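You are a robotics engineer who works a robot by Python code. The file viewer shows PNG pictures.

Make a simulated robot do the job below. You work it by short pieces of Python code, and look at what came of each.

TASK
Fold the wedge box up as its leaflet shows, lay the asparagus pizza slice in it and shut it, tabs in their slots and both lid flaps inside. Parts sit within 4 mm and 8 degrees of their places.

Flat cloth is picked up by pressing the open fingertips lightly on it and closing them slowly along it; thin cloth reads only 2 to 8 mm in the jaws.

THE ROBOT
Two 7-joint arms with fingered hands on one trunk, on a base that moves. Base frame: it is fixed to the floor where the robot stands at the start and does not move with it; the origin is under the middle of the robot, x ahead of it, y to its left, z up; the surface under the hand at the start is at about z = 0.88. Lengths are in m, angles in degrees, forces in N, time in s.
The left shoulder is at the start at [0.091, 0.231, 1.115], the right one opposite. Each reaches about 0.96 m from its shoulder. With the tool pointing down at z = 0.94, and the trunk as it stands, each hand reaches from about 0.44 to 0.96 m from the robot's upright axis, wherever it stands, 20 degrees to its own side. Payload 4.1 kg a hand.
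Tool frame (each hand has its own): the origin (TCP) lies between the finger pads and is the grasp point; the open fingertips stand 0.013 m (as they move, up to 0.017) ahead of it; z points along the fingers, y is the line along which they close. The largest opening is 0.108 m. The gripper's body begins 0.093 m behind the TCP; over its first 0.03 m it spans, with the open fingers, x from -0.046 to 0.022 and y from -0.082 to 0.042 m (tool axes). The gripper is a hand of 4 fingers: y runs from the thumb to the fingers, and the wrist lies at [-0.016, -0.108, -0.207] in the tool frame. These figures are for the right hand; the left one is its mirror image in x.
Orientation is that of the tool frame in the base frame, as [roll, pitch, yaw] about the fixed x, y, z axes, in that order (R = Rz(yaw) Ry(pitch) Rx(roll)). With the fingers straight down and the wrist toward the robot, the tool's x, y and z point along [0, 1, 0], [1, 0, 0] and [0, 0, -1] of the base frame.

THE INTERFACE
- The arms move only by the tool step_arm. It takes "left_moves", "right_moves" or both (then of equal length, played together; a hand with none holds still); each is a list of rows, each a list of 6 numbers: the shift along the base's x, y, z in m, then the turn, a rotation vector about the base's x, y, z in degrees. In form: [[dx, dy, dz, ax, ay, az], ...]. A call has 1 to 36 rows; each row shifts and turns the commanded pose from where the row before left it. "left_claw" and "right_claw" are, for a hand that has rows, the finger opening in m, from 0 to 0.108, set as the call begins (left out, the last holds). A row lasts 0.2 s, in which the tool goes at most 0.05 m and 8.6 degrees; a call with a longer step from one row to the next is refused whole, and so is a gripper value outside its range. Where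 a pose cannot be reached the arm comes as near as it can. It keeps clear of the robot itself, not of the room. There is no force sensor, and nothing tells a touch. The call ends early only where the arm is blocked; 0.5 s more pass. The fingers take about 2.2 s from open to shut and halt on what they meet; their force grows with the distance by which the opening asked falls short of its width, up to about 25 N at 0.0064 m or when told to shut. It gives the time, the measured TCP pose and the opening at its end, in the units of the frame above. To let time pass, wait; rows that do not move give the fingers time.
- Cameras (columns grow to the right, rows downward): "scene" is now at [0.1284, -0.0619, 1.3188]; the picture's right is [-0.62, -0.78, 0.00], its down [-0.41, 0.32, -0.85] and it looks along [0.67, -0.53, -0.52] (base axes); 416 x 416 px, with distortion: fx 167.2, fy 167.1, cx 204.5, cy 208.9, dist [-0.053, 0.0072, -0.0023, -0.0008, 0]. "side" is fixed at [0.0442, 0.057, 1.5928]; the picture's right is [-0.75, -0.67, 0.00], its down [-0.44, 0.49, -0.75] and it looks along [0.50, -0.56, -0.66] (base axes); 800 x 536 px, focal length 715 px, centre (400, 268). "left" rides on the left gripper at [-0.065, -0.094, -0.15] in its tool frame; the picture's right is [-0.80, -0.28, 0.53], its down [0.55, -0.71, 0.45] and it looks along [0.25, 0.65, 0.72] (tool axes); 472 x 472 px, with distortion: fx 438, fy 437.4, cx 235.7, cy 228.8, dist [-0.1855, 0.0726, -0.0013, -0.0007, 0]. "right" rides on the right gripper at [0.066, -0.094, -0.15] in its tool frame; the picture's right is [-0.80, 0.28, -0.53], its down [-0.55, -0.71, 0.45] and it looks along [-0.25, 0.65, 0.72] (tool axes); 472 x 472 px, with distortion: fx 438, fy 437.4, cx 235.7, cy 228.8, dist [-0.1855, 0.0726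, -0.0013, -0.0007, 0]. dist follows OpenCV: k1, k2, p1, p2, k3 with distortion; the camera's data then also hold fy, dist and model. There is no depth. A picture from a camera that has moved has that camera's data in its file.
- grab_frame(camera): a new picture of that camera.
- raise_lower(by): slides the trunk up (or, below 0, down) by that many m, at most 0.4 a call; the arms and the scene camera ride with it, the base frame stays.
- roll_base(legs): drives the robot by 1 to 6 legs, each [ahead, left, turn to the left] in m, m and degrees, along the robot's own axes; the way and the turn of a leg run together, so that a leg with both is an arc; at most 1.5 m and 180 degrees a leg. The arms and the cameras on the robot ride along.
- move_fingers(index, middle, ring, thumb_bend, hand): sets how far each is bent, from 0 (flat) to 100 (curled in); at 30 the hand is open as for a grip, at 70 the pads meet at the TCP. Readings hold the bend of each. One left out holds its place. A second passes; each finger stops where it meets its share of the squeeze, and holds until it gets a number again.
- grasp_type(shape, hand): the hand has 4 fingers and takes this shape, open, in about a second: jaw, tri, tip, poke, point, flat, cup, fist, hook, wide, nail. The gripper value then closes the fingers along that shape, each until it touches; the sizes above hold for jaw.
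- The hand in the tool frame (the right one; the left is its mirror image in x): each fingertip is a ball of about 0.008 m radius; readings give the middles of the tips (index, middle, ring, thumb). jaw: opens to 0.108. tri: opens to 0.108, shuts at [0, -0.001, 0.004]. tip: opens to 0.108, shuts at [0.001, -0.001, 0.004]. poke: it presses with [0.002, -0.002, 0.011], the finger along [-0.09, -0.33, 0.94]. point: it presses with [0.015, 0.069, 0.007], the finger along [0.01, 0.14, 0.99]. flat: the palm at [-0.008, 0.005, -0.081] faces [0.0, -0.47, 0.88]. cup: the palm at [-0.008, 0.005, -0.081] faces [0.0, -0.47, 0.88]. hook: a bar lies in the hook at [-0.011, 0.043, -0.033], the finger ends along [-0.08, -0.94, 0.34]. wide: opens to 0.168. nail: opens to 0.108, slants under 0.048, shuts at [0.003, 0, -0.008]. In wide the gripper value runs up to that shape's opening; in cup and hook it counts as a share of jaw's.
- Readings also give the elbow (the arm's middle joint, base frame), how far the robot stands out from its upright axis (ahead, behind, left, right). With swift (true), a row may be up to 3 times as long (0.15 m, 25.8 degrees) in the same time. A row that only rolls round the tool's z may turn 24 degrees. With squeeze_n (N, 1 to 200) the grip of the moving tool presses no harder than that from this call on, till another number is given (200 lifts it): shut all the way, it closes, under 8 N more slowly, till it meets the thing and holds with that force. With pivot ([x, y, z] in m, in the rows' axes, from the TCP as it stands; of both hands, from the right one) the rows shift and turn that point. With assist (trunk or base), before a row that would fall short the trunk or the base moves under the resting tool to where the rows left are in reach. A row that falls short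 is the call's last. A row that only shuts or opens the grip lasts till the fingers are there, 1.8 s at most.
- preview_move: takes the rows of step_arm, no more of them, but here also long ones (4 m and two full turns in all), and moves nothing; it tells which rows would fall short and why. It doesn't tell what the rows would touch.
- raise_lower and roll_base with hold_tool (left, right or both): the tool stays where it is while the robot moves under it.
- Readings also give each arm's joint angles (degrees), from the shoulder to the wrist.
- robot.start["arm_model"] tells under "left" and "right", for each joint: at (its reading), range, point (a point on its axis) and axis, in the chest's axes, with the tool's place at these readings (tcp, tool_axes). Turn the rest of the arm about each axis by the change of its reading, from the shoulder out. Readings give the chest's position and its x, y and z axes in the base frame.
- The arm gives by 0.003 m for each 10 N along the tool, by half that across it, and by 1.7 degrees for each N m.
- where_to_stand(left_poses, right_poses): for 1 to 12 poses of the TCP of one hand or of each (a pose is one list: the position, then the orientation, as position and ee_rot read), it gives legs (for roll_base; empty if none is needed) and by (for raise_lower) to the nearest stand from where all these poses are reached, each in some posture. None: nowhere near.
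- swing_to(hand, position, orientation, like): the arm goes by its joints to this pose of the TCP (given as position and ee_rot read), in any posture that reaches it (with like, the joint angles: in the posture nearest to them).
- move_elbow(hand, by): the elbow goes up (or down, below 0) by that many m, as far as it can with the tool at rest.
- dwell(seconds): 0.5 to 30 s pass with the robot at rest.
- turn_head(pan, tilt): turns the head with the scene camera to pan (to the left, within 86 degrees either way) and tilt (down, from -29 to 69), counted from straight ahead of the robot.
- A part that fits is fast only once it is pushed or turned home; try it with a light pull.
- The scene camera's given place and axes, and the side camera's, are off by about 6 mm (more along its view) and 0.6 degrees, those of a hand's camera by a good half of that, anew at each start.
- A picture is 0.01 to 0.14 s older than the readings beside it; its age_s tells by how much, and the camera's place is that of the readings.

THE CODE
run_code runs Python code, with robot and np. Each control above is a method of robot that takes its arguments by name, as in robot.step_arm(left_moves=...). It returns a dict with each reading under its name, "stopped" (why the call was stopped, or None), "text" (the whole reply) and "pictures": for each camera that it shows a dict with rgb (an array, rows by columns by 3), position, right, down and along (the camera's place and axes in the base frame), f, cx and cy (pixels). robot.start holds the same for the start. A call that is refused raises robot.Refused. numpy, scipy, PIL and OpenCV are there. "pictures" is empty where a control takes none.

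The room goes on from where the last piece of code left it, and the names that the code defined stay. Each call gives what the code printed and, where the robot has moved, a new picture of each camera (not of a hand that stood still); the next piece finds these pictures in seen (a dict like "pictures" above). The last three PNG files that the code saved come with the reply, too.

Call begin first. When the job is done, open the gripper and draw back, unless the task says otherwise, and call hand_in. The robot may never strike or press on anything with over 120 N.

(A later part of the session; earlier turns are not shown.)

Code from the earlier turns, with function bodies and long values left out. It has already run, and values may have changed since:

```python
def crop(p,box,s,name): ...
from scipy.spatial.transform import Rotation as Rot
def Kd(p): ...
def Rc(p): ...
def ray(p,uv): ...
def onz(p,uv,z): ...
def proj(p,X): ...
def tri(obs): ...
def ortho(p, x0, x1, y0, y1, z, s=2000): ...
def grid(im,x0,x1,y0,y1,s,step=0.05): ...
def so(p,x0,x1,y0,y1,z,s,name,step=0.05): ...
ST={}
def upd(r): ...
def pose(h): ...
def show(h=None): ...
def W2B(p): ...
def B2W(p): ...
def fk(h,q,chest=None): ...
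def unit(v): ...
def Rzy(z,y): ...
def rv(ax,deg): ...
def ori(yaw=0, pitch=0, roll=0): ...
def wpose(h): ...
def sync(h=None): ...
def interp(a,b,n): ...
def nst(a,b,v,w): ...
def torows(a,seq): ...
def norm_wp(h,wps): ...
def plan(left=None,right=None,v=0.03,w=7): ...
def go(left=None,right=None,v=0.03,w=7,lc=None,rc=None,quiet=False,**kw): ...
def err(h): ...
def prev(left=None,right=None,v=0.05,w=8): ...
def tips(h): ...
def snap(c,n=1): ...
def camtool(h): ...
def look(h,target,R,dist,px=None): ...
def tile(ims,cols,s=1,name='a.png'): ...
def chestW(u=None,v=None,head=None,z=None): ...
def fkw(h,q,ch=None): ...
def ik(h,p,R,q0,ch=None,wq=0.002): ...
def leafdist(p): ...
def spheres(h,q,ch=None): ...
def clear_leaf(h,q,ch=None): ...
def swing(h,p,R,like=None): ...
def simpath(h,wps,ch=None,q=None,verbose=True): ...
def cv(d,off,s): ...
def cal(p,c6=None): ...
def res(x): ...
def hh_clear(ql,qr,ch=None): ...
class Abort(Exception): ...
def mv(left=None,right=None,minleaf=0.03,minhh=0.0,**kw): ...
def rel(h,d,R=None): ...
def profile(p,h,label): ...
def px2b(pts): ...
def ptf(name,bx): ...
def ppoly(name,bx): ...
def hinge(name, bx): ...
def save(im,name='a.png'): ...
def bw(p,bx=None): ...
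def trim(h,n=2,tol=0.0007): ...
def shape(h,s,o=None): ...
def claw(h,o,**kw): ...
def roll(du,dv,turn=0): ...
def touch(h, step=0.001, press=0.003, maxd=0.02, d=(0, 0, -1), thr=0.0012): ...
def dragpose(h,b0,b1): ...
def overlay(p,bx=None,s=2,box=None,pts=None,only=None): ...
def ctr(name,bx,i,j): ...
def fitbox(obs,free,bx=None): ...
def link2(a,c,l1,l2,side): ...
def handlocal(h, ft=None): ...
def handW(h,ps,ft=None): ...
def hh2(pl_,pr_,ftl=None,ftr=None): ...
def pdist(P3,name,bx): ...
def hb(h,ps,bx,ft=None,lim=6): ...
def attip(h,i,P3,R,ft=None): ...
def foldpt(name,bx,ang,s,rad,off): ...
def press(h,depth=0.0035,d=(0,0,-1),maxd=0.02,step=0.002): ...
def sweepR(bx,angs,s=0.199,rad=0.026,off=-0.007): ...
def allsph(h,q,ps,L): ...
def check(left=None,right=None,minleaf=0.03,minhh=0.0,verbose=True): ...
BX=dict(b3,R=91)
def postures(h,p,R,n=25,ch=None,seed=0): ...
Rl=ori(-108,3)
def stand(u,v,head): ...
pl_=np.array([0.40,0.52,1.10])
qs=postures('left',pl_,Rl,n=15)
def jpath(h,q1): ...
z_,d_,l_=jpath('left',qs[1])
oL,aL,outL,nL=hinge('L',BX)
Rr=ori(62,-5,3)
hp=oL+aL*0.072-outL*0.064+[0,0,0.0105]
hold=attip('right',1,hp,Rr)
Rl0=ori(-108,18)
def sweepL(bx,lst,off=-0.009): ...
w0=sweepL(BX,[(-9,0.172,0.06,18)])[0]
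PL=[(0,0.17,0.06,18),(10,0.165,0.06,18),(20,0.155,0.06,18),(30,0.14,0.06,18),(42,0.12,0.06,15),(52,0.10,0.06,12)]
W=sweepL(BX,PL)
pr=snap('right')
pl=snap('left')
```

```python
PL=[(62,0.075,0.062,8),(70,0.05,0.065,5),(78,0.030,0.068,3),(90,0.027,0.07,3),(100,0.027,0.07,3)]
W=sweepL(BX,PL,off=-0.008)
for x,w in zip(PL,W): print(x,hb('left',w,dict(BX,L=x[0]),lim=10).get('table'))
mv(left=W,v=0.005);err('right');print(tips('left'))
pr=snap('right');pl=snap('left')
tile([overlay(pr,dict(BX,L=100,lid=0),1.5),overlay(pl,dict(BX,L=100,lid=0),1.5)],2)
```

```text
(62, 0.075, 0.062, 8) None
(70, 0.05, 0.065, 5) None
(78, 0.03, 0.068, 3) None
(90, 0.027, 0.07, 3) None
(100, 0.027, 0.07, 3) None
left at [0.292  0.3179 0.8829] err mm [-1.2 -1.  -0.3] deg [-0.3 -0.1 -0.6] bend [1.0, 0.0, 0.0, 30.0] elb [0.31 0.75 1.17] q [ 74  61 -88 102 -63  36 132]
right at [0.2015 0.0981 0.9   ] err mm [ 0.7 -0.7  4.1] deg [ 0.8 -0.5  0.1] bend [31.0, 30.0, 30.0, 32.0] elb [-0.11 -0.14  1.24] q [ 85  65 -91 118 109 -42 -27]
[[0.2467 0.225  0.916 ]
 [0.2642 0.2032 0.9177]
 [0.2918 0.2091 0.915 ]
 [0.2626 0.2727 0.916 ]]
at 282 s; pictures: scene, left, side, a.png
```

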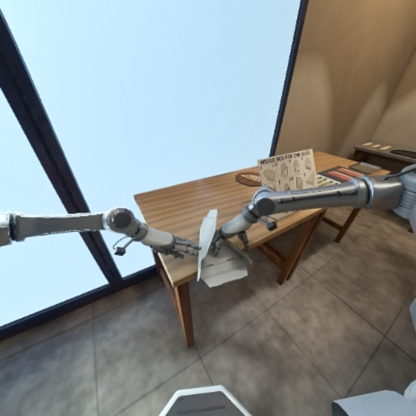

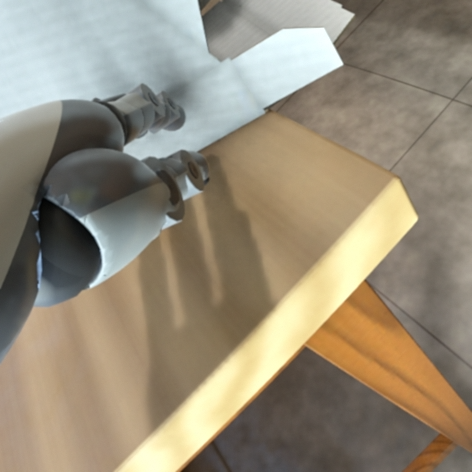

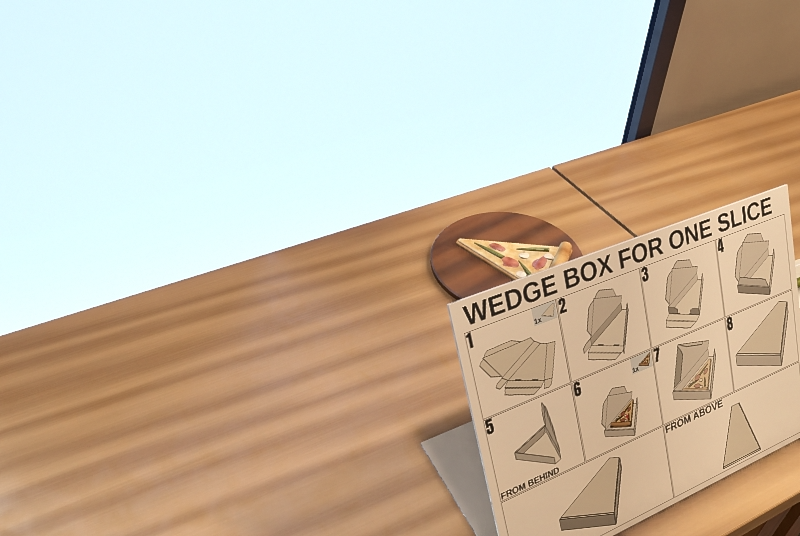

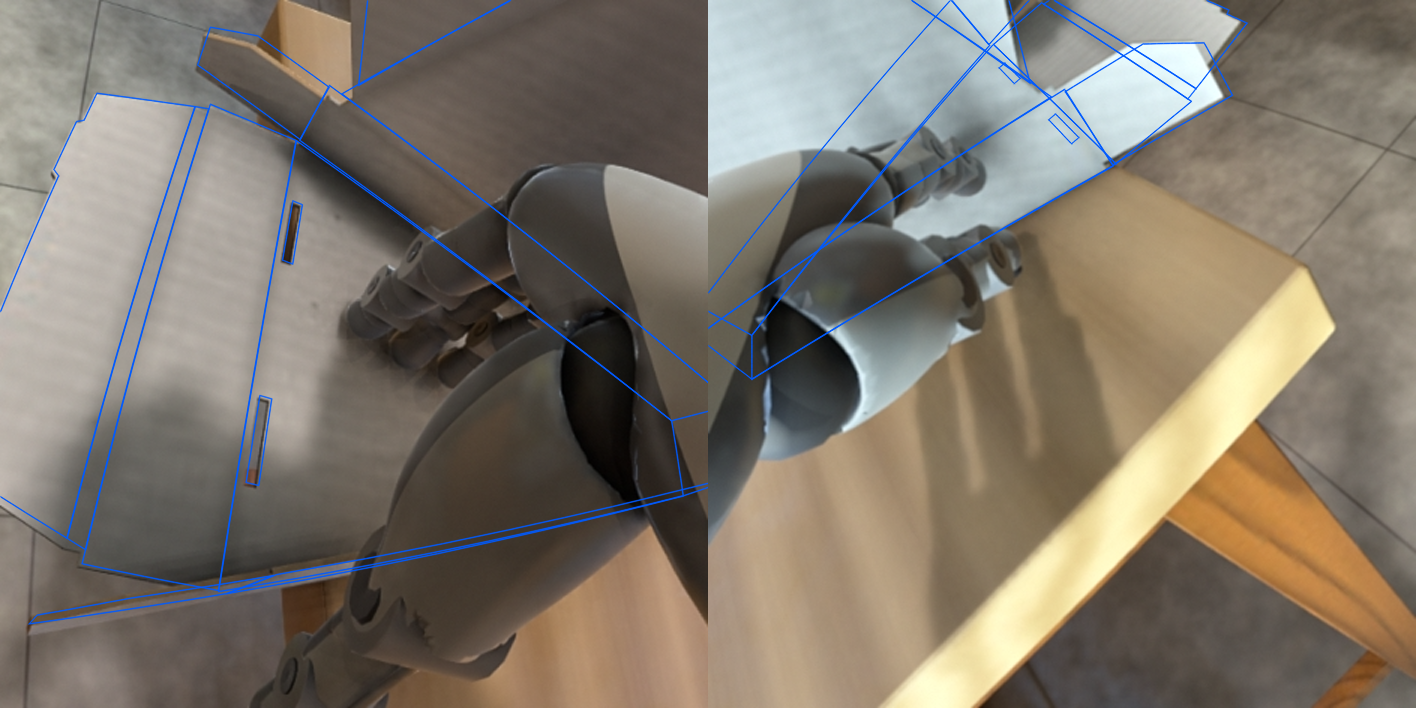

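```python
print(ST['left_fingertips'])
def polar(name,bx,P3):
    o,a,out,n=hinge(name,dict(bx,**{name:0}));d=np.atleast_2d(P3)-o;x=d@out;y=d@n
    r=np.hypot(x,y);return np.c_[d@a,r,np.degrees(np.arctan2(y,x)+np.arcsin(np.clip(0.009/r,-1,1)))]
print(polar('L',BX,tips('left')[:3]))
Rl=ori(-112,-3)
for ang,rad in((108,0.028),(116,0.027),(124,0.027)):
    tgt=attip('left',1,foldpt('L',BX,ang,0.07,rad,-0.009),Rl)
    mv(left=tgt,v=0.003,w=2,quiet=True);print(ang,polar('L',BX,tips('left')[:3]).round(3).tolist(),ST['left_fingertips'][1])
err('right')
pr=snap('right');pl=snap('left')
tile([overlay(pr,dict(BX,L=124,lid=0),1.5),overlay(pl,dict(BX,L=124,lid=0),1.5)],2)
```

```text
[[-0.0132, 0.1042, -0.0272], [0.0103, 0.1193, -0.0279], [0.0346, 0.1048, -0.026], [-0.0133, 0.054, -0.0301]]
[[  0.0413   0.0366  94.2013]
 [  0.0673   0.0378 109.4067]
 [  0.0883   0.0382  80.2358]]
108 [[0.042, 0.035, 88.672], [0.068, 0.036, 108.183], [0.09, 0.036, 80.009]] [0.0112, 0.1192, -0.0292]
116 [[0.039, 0.035, 98.766], [0.066, 0.034, 118.37], [0.087, 0.035, 89.983]] [0.0121, 0.119, -0.0261]
124 [[0.041, 0.038, 105.101], [0.067, 0.035, 120.54], [0.088, 0.038, 97.318]] [0.0119, 0.1159, -0.0226]
right at [0.2031 0.0984 0.901 ] err mm [ 2.4 -0.4  5.1] deg [ 0.7 -0.4  0. ] bend [31.0, 30.0, 30.0, 32.0] elb [-0.11 -0.14  1.24] q [ 85  65 -91 118 109 -42 -27]
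at 286 s; pictures: scene, left, side, a.png
```

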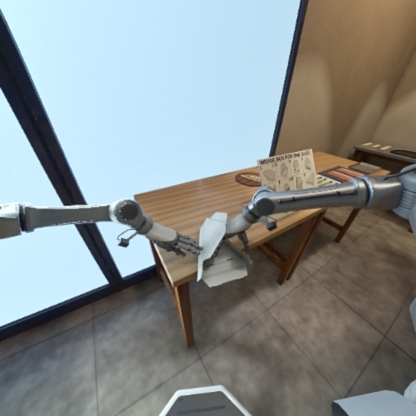

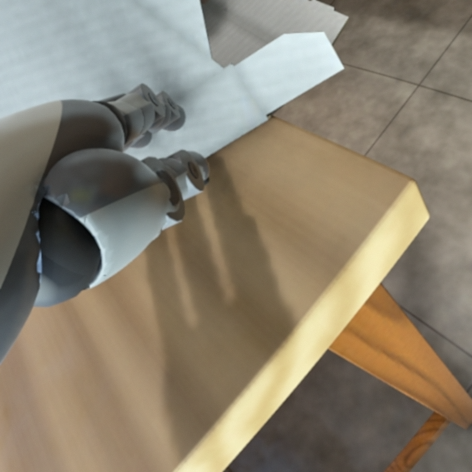

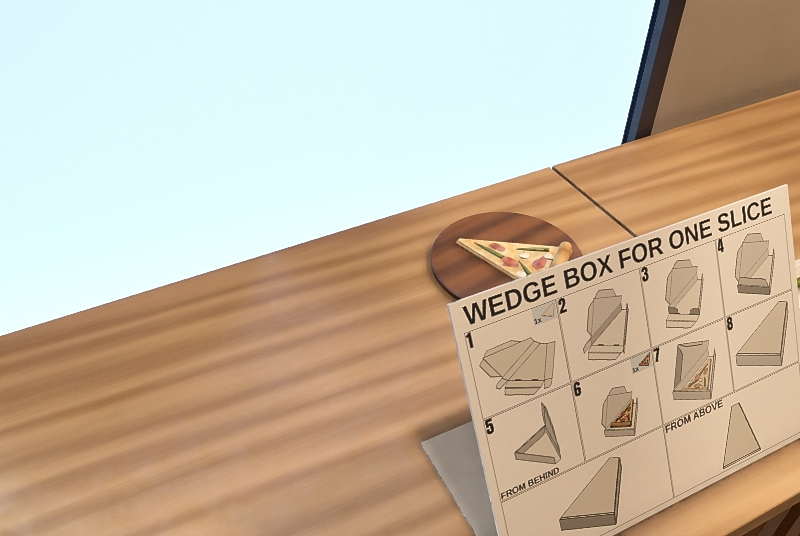

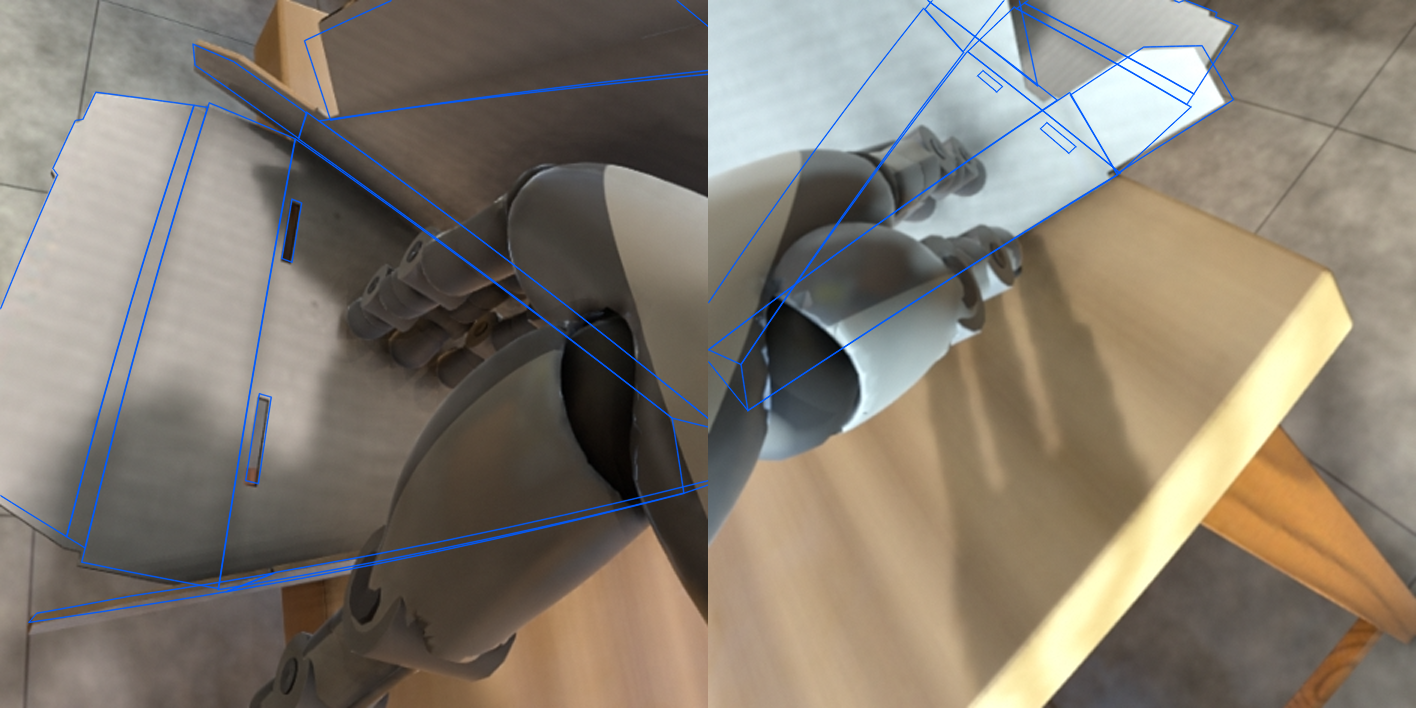

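```python
n=hinge('L',dict(BX,L=130))[3];o_=hinge('L',dict(BX,L=130))[2]
mv(left=rel('left',n*0.007-o_*0.002),v=0.003);print(polar('L',BX,tips('left')[:3]).round(3).tolist(),ST['left_fingertips'][1])
pr1=snap('right')
mv(left=[rel('left',-n*0.008),rel('left',outL*0.03+[0,0,0.01]),rel('left',outL*0.06+[0,0,0.02])],v=0.005);upd(robot.dwell(seconds=2))
pr=snap('right');pl=snap('left')
tile([overlay(pr1,dict(BX,L=132,lid=-10),1.2),overlay(pr,dict(BX,L=90,lid=0),1.2),overlay(pl,dict(BX,L=90,lid=0),1.2)],3)
```

```text
left at [0.2928 0.305  0.8873] err mm [-3.6 -6.   5.8] deg [-3.   0.7 -0.9] bend [1.0, 0.0, 0.0, 30.0] elb [0.32 0.72 1.18] q [ 77  58 -89  98 -63  41 131]
[[0.041, 0.035, 115.428], [0.068, 0.034, 133.595], [0.088, 0.034, 107.376]] [0.0123, 0.1174, -0.0228]
left at [0.3255 0.3622 0.8985] err mm [-0.8 -0.7 -3. ] deg [ 0.1  0.3 -0.1] bend [0.0, 0.0, 0.0, 30.0] elb [0.31 0.76 1.2 ] q [ 76  65 -88  99 -60  46 126]
at 292 s; pictures: scene, left, side, a.png
```

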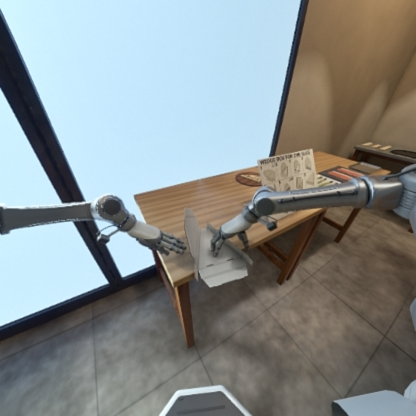

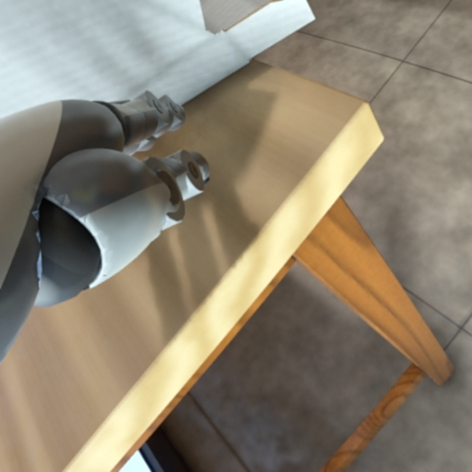

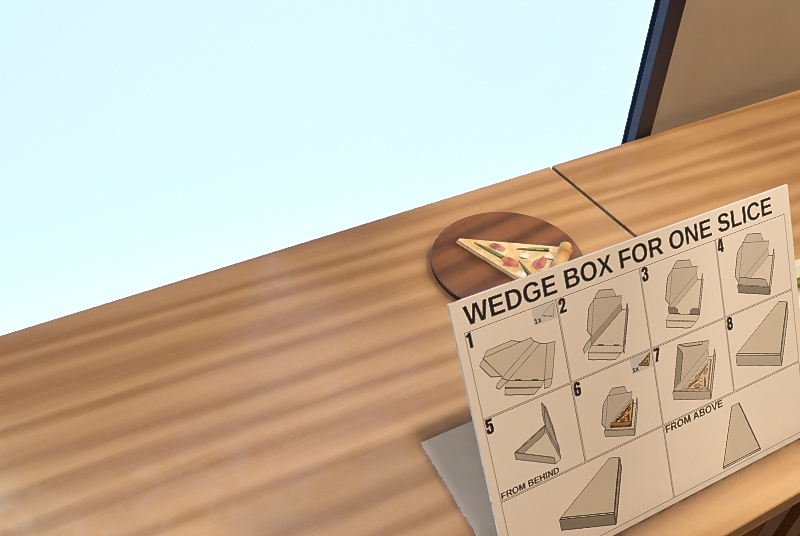

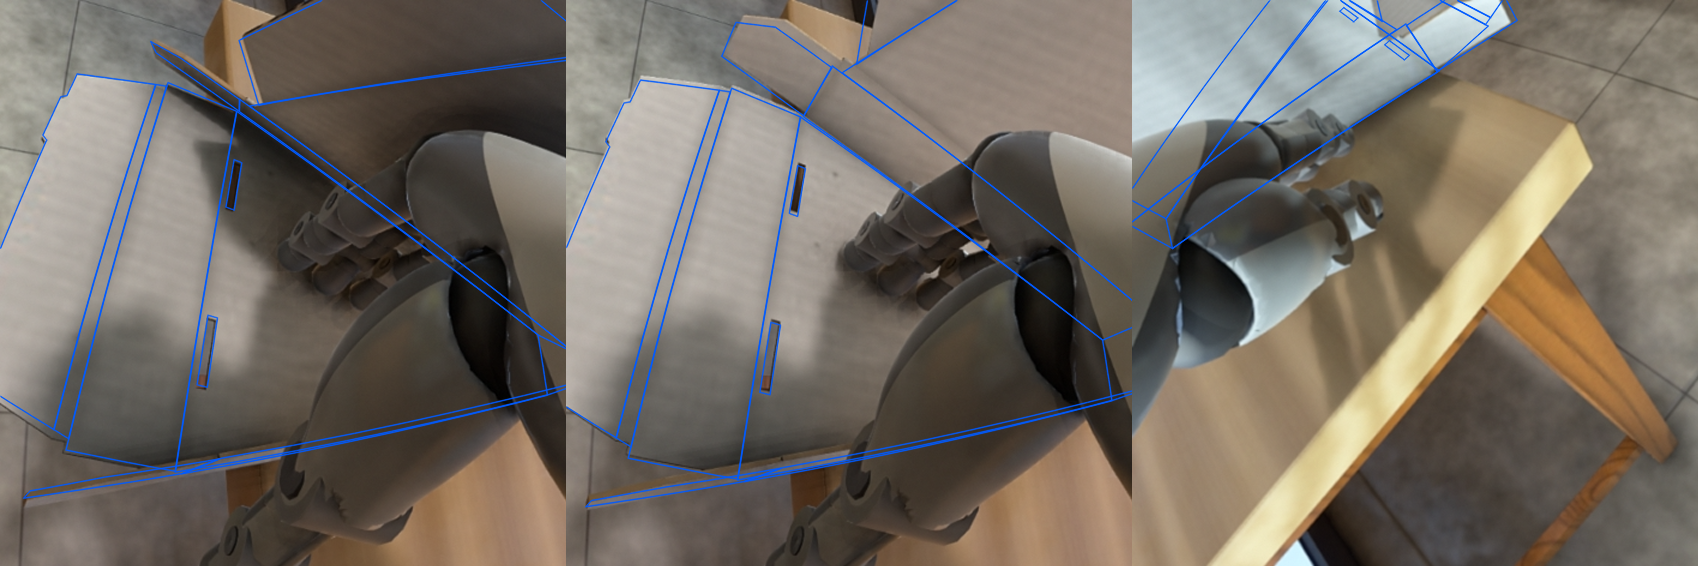

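```python
BX.update(L=88,R=89,lid=0,v=BX['v']+0.0005)
mv(left=[rel('left',outL*0.06+[0,0,0.05]),((0.38,0.55,1.12),ori(-108,3))])
pl_=np.array([0.25,0.50,1.12]);Rl=ori(-25)
qs=postures('left',pl_,Rl,n=12);qs=[q for q in qs if q[4]<0 and q[6]<0];print(np.round(qs))
z_,d_,l_=jpath('left',qs[0])
if z_>0.98 and d_>0.05: swing('left',pl_,Rl,qs[0])
shape('left','point');upd(robot.dwell(seconds=1));print(ST['left_fingertips'])
Rr=ori(88,-5,3)
hold=attip('right',1,bw((0.115,0.004,0.0105)),Rr);print(hb('right',hold,BX,lim=15))
print(hinge('eL',BX),hinge('eR',BX))
def earpt(name,bx,ang,rad,h=0.019,off=-0.009):
    o,a,out,n=hinge(name,dict(bx,**{name:ang}));s=(bx['z']+h-o[2])/a[2];p=o+a*s+out*rad+n*off;p[2]=bx['z']+h;return p
for name in('eL','eR'):
  for yaw in(-60,-40,-20,0,20,40):
    for pit in(-10,10):
        worst={};mh=99
        for ang in(-10,30,70,110,145):
            ps=attip('left',0,earpt(name,BX,ang,0.036),ori(yaw,pit));c=hb('left',ps,dict(BX,**{name:max(ang,0)}),lim=8);mh=min(mh,hh2(ps,hold)[0])
            for k,o in c.items():
                for l,d in o.items():
                    if k==name and l[:2]=='f0': continue
                    worst[k]=min(worst.get(k,99),d)
        print(name,yaw,pit,worst,mh)
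```

```text
left at [0.3784 0.5509 1.1184] err mm [-1.6  0.9 -1.6] deg [-0.1  0.1  0. ] bend [0.0, 0.0, 0.0, 30.0] elb [0.2  0.91 1.28] q [ 79  94 -75  96 -39  72 110]
[[ 107.   93.  -77.  137.  -93.   77. -110.]]
jpath zmin 1.047 other 0.338 leaf 0.630
left at [0.2502 0.4995 1.1194] err mm [ 0.2 -0.5 -0.6] deg [0.2 0.1 0. ] bend [0.0, 0.0, 0.0, 30.0] elb [0.19 0.89 1.34] q [ 104   94  -73  137  -92   78 -110]
[[-0.015, 0.0677, 0.0], [0.0105, -0.0076, -0.0611], [0.0264, -0.0115, -0.0674], [-0.0116, 0.0333, -0.0283]]
{'base': {'f1tip': 2, 'f0tip': 3, 'f2tip': 5}, 'L': {'f2m': 14}, 'table': {'f1tip': 4}}
(array([0.2077, 0.2406, 0.881 ]), array([0.0006, 0.04  , 0.9992]), array([-0.8664,  0.499 , -0.0195]), array([-0.4994, -0.8657,  0.0349])) (array([0.1749, 0.07  , 0.9144]), array([-0.0233,  0.0146, -0.9996]), array([-0.9916, -0.1274,  0.0213]), array([-0.1271,  0.9917,  0.0175]))
eL -60 -10 {'fB': -14, 'lid': -2} 69
eL -60 10 {'L': 3, 'lid': 7, 'fB': -4} 75
eL -40 -10 {'fB': -16} 68
eL -40 10 {'fB': 2} 75
eL -20 -10 {'fB': -7} 69
eL -20 10 {} 75
eL 0 -10 {'fB': 3} 71
eL 0 10 {} 76
eL 20 -10 {} 74
eL 20 10 {} 77
eL 40 -10 {} 76
eL 40 10 {} 77
eR -60 -10 {} 41
eR -60 10 {} 69
eR -40 -10 {} 59
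eR -40 10 {} 79
eR -20 -10 {} 75
eR -20 10 {} 79
eR 0 -10 {} 73
eR 0 10 {} 79
eR 20 -10 {} 73
eR 20 10 {} 79
eR 40 -10 {} 62
eR 40 10 {'R': 8} 80
at 301 s; pictures: scene, left, side
```

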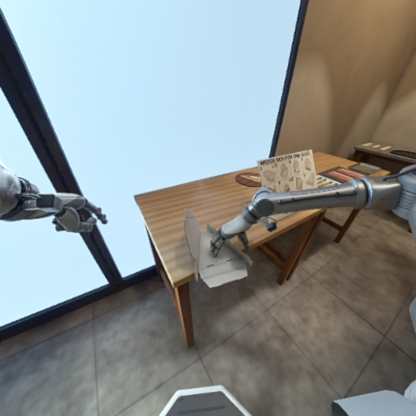

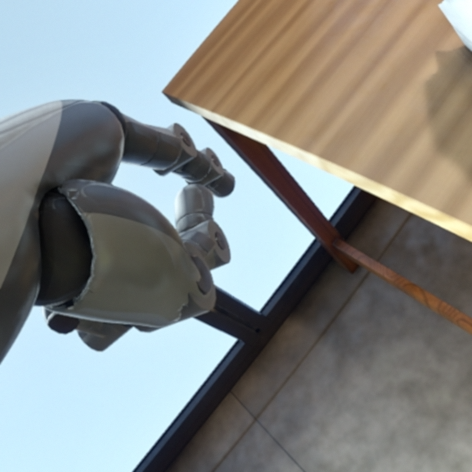

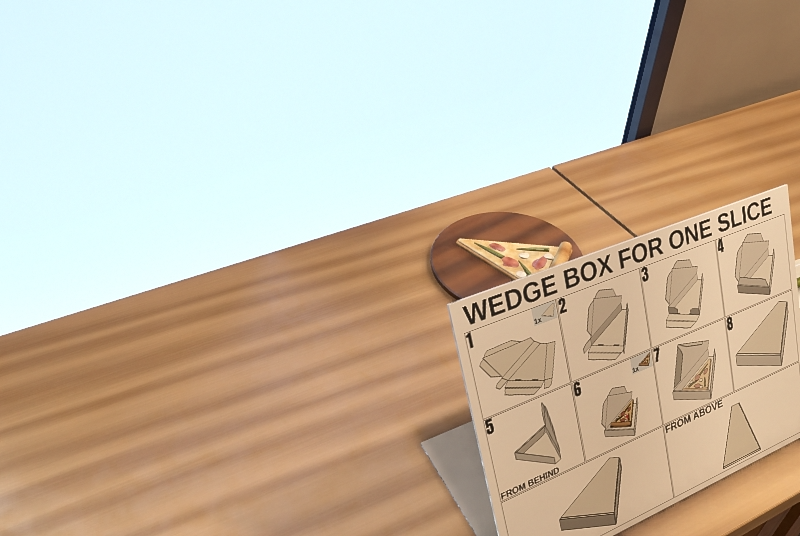

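```python
mv(right=rel('right',(0,0,0.012)),v=0.004,quiet=True);mv(right=[rel('right',(0,-0.01,0.06)),rel('right',(-0.04,-0.08,0.16))])
mv(left=((0.30,0.55,1.16),ori(-25)))
stand(-0.42,0.30,-12)
print(wpose('left')[0],wpose('right')[0],clear_leaf('right',ST['right_joint angles']))
t=look('left',bw((0.02,0,0.01)),ori(-8,10),0.40,px=(340,250));print(t[0])
mv(left=t)
pl=snap('left');save(overlay(pl,BX,2.2))
```

```text
right at [0.1627 0.0177 1.0674] err mm [ 1.9 -1.1 -0.5] deg [ 0.2  0.2 -0. ] bend [31.0, 30.0, 30.0, 32.0] elb [-0.19 -0.15  1.31] q [ 94  80 -80 114 130 -64 -38]
left at [0.3008 0.5521 1.1611] err mm [0.8 2.1 1.1] deg [-0.2  0.1 -0.1] bend [28.0, 99.0, 100.0, 99.0] elb [0.14 0.94 1.32] q [ 101  104  -71  128  -86   75 -130]
chest [-0.4189  0.2984  1.1667] head -11.700000000000003
[0.0746 0.5071 1.1599] [ 0.0618 -0.043   1.0683] 0.28750153788986493
[0.0646 0.2053 1.0538]
left at [0.0635 0.2056 1.0539] err mm [-1.   0.3  0.1] deg [0.2 0.3 0.1] bend [28.0, 99.0, 100.0, 99.0] elb [0.07 0.53 1.33] q [ 106   42  -78  124 -116   95  -71]
at 311 s; pictures: scene, right, left, side, a.png
```

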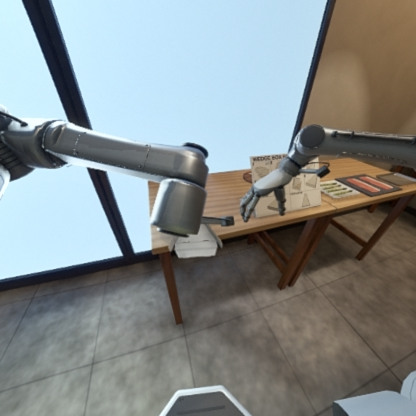

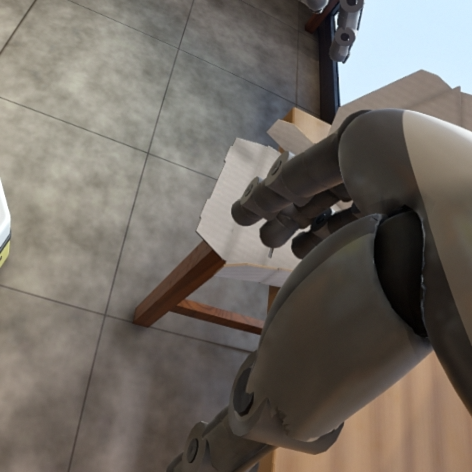

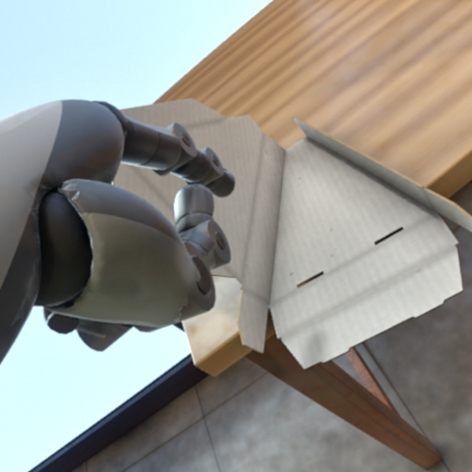

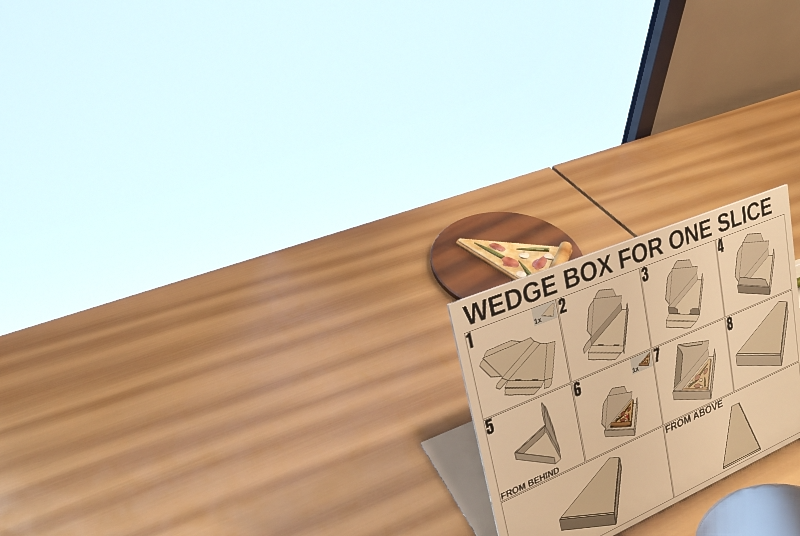

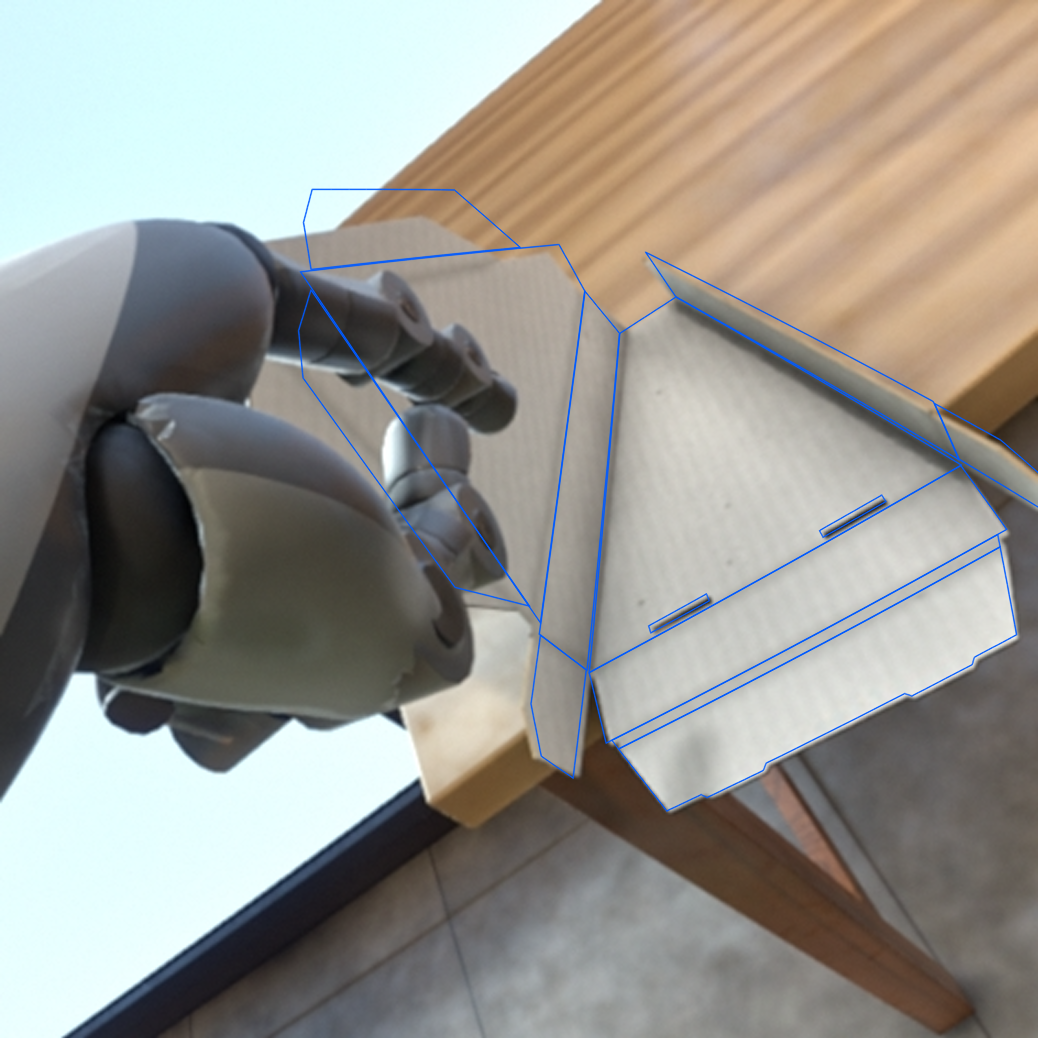

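```python
BX.update(L=87,R=90,lid=-6,u=BX['u']-0.0007)
Rr=ori(86,-5,3)
hold=attip('right',1,bw((0.112,0.002,0.0105)),Rr)
Rl=ori(-10,10)
e0=attip('left',0,earpt('eL',BX,-15,0.036),Rl)
mv(left=[(e0[0]+[-0.03,0.01,0.08],Rl)],right=[(hold[0]+[0,-0.01,0.10],Rr)])
mv(right=[(hold[0]+[0,0,0.05],Rr),(hold[0]+[0,0,0.008],Rr)],v=0.02);trim('right');go(right=(hold[0]+[0,0,0.001],Rr),v=0.004,quiet=True)
press('right',0.0035)
mv(left=[(e0[0]+[-0.02,0.01,0.01],Rl),e0],v=0.015);trim('left')
FTL=np.array(ST['left_fingertips'])
W=[attip('left',0,earpt('eL',BX,a_,0.036,h=0.02),Rl,FTL) for a_ in range(0,146,12)]
mv(left=W,v=0.008);pl1=snap('left');pr1=snap('right')
mv(left=[attip('left',0,earpt('eL',BX,a_,0.038,h=0.022),Rl,FTL) for a_ in (125,105,85,70)],v=0.01);upd(robot.dwell(seconds=1))
pl=snap('left');pr=snap('right')
tile([overlay(pr1,dict(BX,eL=144),1.3),overlay(pl1,dict(BX,eL=144),1.3),overlay(pr,dict(BX,eL=105),1.3),overlay(pl,dict(BX,eL=105),1.3)],2)
```

```text
left at [0.0953 0.3105 0.9677] err mm [0.2 0.7 0.5] deg [ 0.1  0.1 -0.1] bend [28.0, 99.0, 100.0, 99.0] elb [0.06 0.64 1.28] q [  95   57  -86  136 -131   86  -74]
right at [0.2859 0.067  0.9998] err mm [ 1.4  0.1 -1.1] deg [ 0.2 -0.   0.1] bend [31.0, 30.0, 30.0, 32.0] elb [-0.03 -0.1   1.23] q [ 92  35 -76  56 126 -78 -60]
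right at [0.2862 0.0779 0.9085] err mm [ 1.7  1.  -0.4] deg [0.1 0.  0.1] bend [31.0, 30.0, 30.0, 32.0] elb [-0.03 -0.1   1.18] q [ 85  32 -77  56 122 -71 -62]
press [-0.3, 0.7, 2.2, 2.2, 5.2] tips z [0.892  0.8907 0.8946 0.9016] [31.0, 30.0, 30.0, 32.0]
left at [0.1254 0.2997 0.888 ] err mm [ 0.4 -0.1  0.8] deg [ 0.2  0.1 -0.1] bend [28.0, 99.0, 100.0, 99.0] elb [0.08 0.62 1.23] q [  87   52  -91  128 -142   82  -73]
left at [0.1517 0.2327 0.8883] err mm [1.  1.2 0.1] deg [-0.1  0.2 -0.1] bend [28.0, 99.0, 100.0, 99.0] elb [0.1  0.57 1.21] q [  88   43  -89  117 -140   81  -76]
left at [0.1109 0.252  0.8903] err mm [1.5 1.3 0.1] deg [-0.2  0.2 -0.1] bend [28.0, 99.0, 100.0, 99.0] elb [0.09 0.57 1.22] q [  88   44  -89  125 -141   87  -71]
at 330 s; pictures: scene, right, left, side, a.png
```

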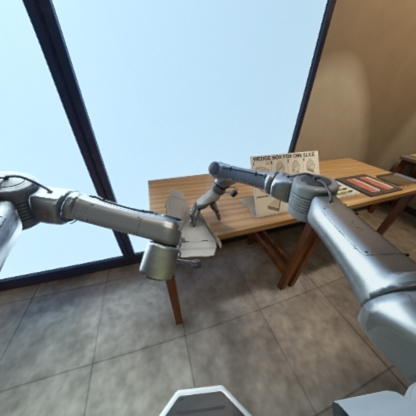

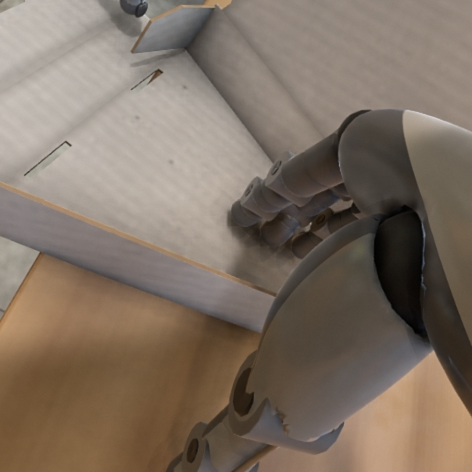

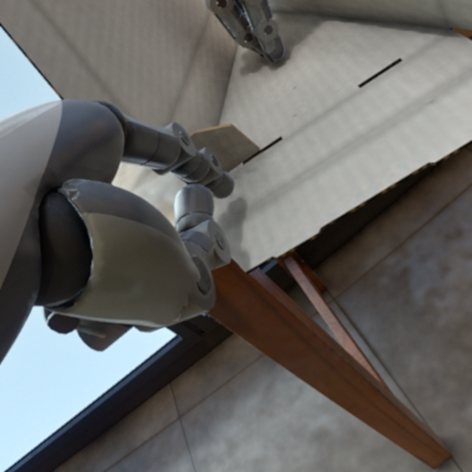

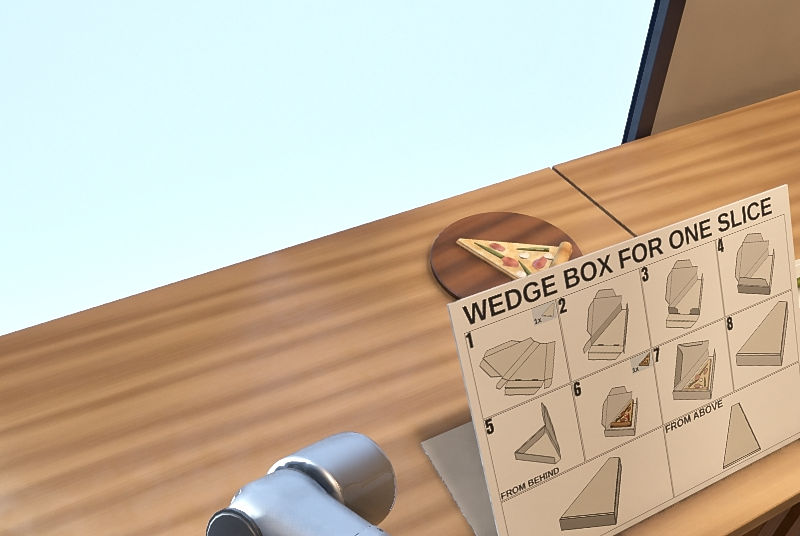

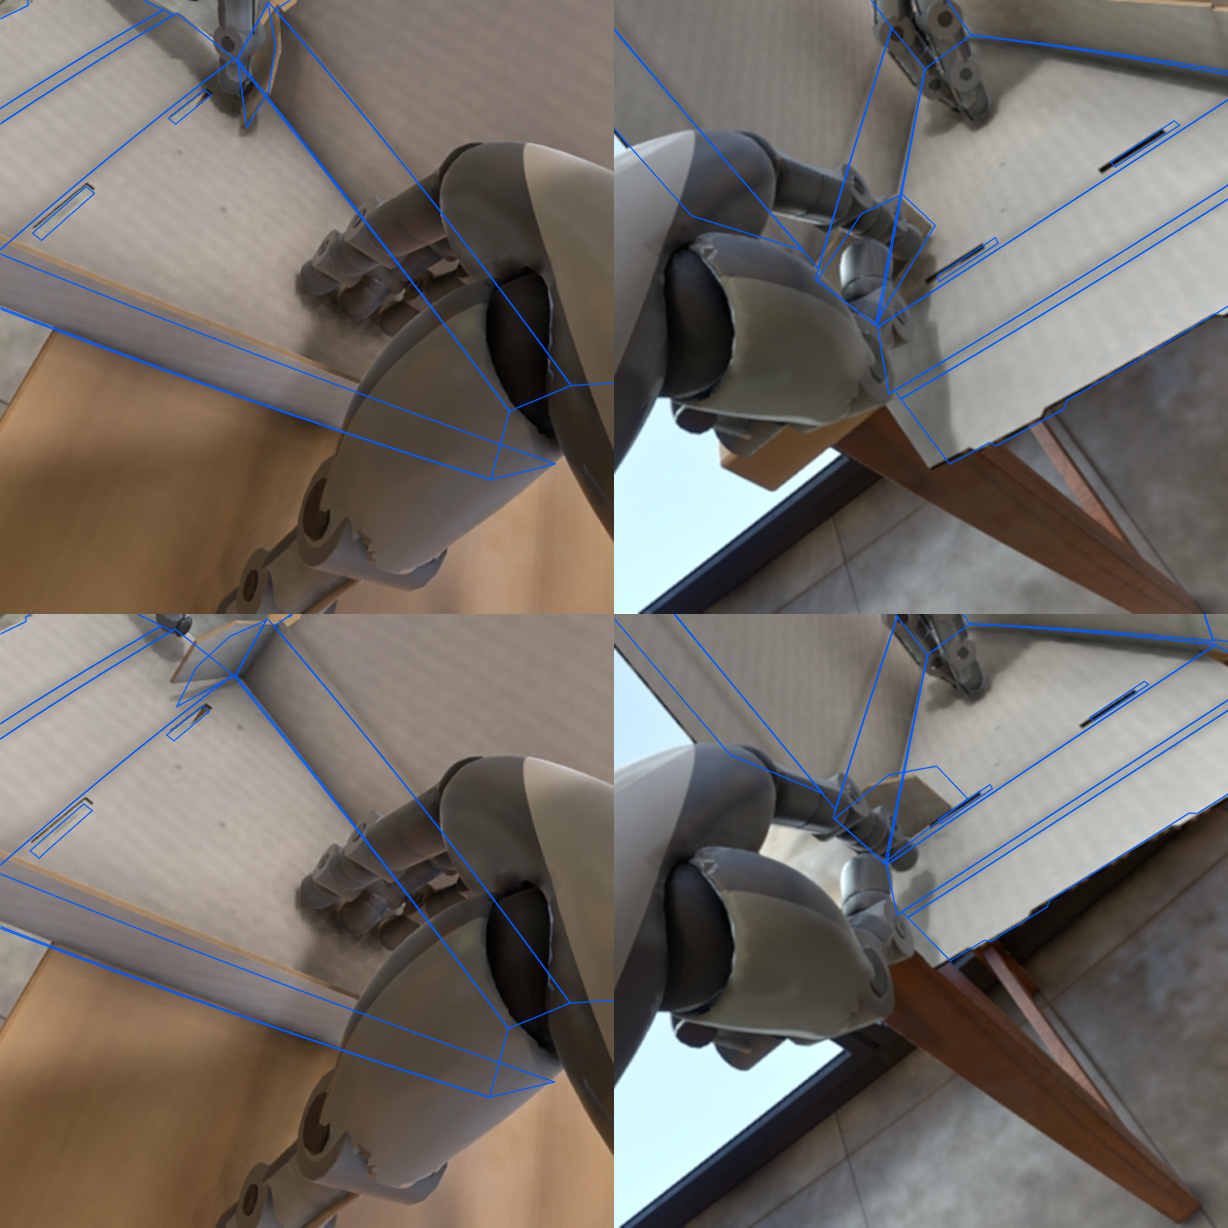

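```python
BX=fitbox([(pl,'sl1',(0,3),(243,162)),(pl,'sl1',(1,2),(281,138.5)),(pl,'sl2',(0,3),(359,85)),(pl,'sl2',(1,2),(401,60)),(pl,'I',11,(246,271)),(pr,'sl1',(0,3),(161,72)),(pr,'sl2',(0,3),(69,144)),(pl,'eL',3,(231,124)),(pr,'eL',4,(132,52))],['u','v','yaw','eL'],dict(BX,eL=102))
e0=attip('left',0,earpt('eR',BX,-15,0.036),Rl,FTL)
print(hh2(e0,wpose('right')))
mv(left=[rel('left',(-0.02,0,0.055)),(e0[0]+[-0.015,-0.005,0.06],Rl),e0],v=0.02);trim('left')
W=[attip('left',0,earpt('eR',BX,a_,0.036,h=0.02),Rl,FTL) for a_ in list(range(0,140,12))+[146]]
mv(left=W,v=0.008);pl1=snap('left')
mv(left=[attip('left',0,earpt('eR',BX,a_,0.038,h=0.022),Rl,FTL) for a_ in (125,105,85,70)],v=0.01)
t=look('left',bw((0.0,0,0.01)),ori(-8,0),0.30,px=(340,280))
mv(left=[rel('left',(-0.02,0,0.06)),t]);upd(robot.dwell(seconds=0.5))
pl=snap('left');pr=snap('right')
tile([overlay(pl1,dict(BX,eR=144),1.5),overlay(pl,dict(BX,eR=104),1.5)],2)
```

```text
{'u': 0.1896, 'v': 0.1613, 'yaw': -12.9101, 'eL': 95.121} res [-0.3  0.9  1.  -1.6  0.6  1.3  1.5 -1.3 -1.2  0.6  3.4 -2.1  3.9 -3.   8.9  6.2 -0.1  5.4]
(125, 'f0m', 'tp')
left at [0.0806 0.0816 0.8866] err mm [ 1.6  0.2 -0.6] deg [-0.   0.3 -0. ] bend [28.0, 99.0, 100.0, 99.0] elb [0.08 0.4  1.2 ] q [  93   18  -87  103 -135   91  -70]
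left at [0.1293 0.1331 0.8887] err mm [-2.   0.5  0.5] deg [-0.1  0.4 -0. ] bend [29.0, 99.0, 100.0, 99.0] elb [0.1  0.46 1.21] q [  92   28  -88  106 -136   85  -74]
left at [0.0842 0.1337 0.8909] err mm [-0.6  0.7  0.7] deg [-0.   0.4 -0. ] bend [28.0, 99.0, 100.0, 99.0] elb [0.09 0.44 1.21] q [  92   25  -88  112 -136   91  -68]
left at [0.1423 0.1987 1.0018] err mm [-0.5  0.2  1. ] deg [-0.2  0.1  0.2] bend [28.0, 99.0, 100.0, 99.0] elb [0.09 0.55 1.28] q [  97   43  -79  108 -115   84  -88]
at 344 s; pictures: scene, left, side, a.png
```

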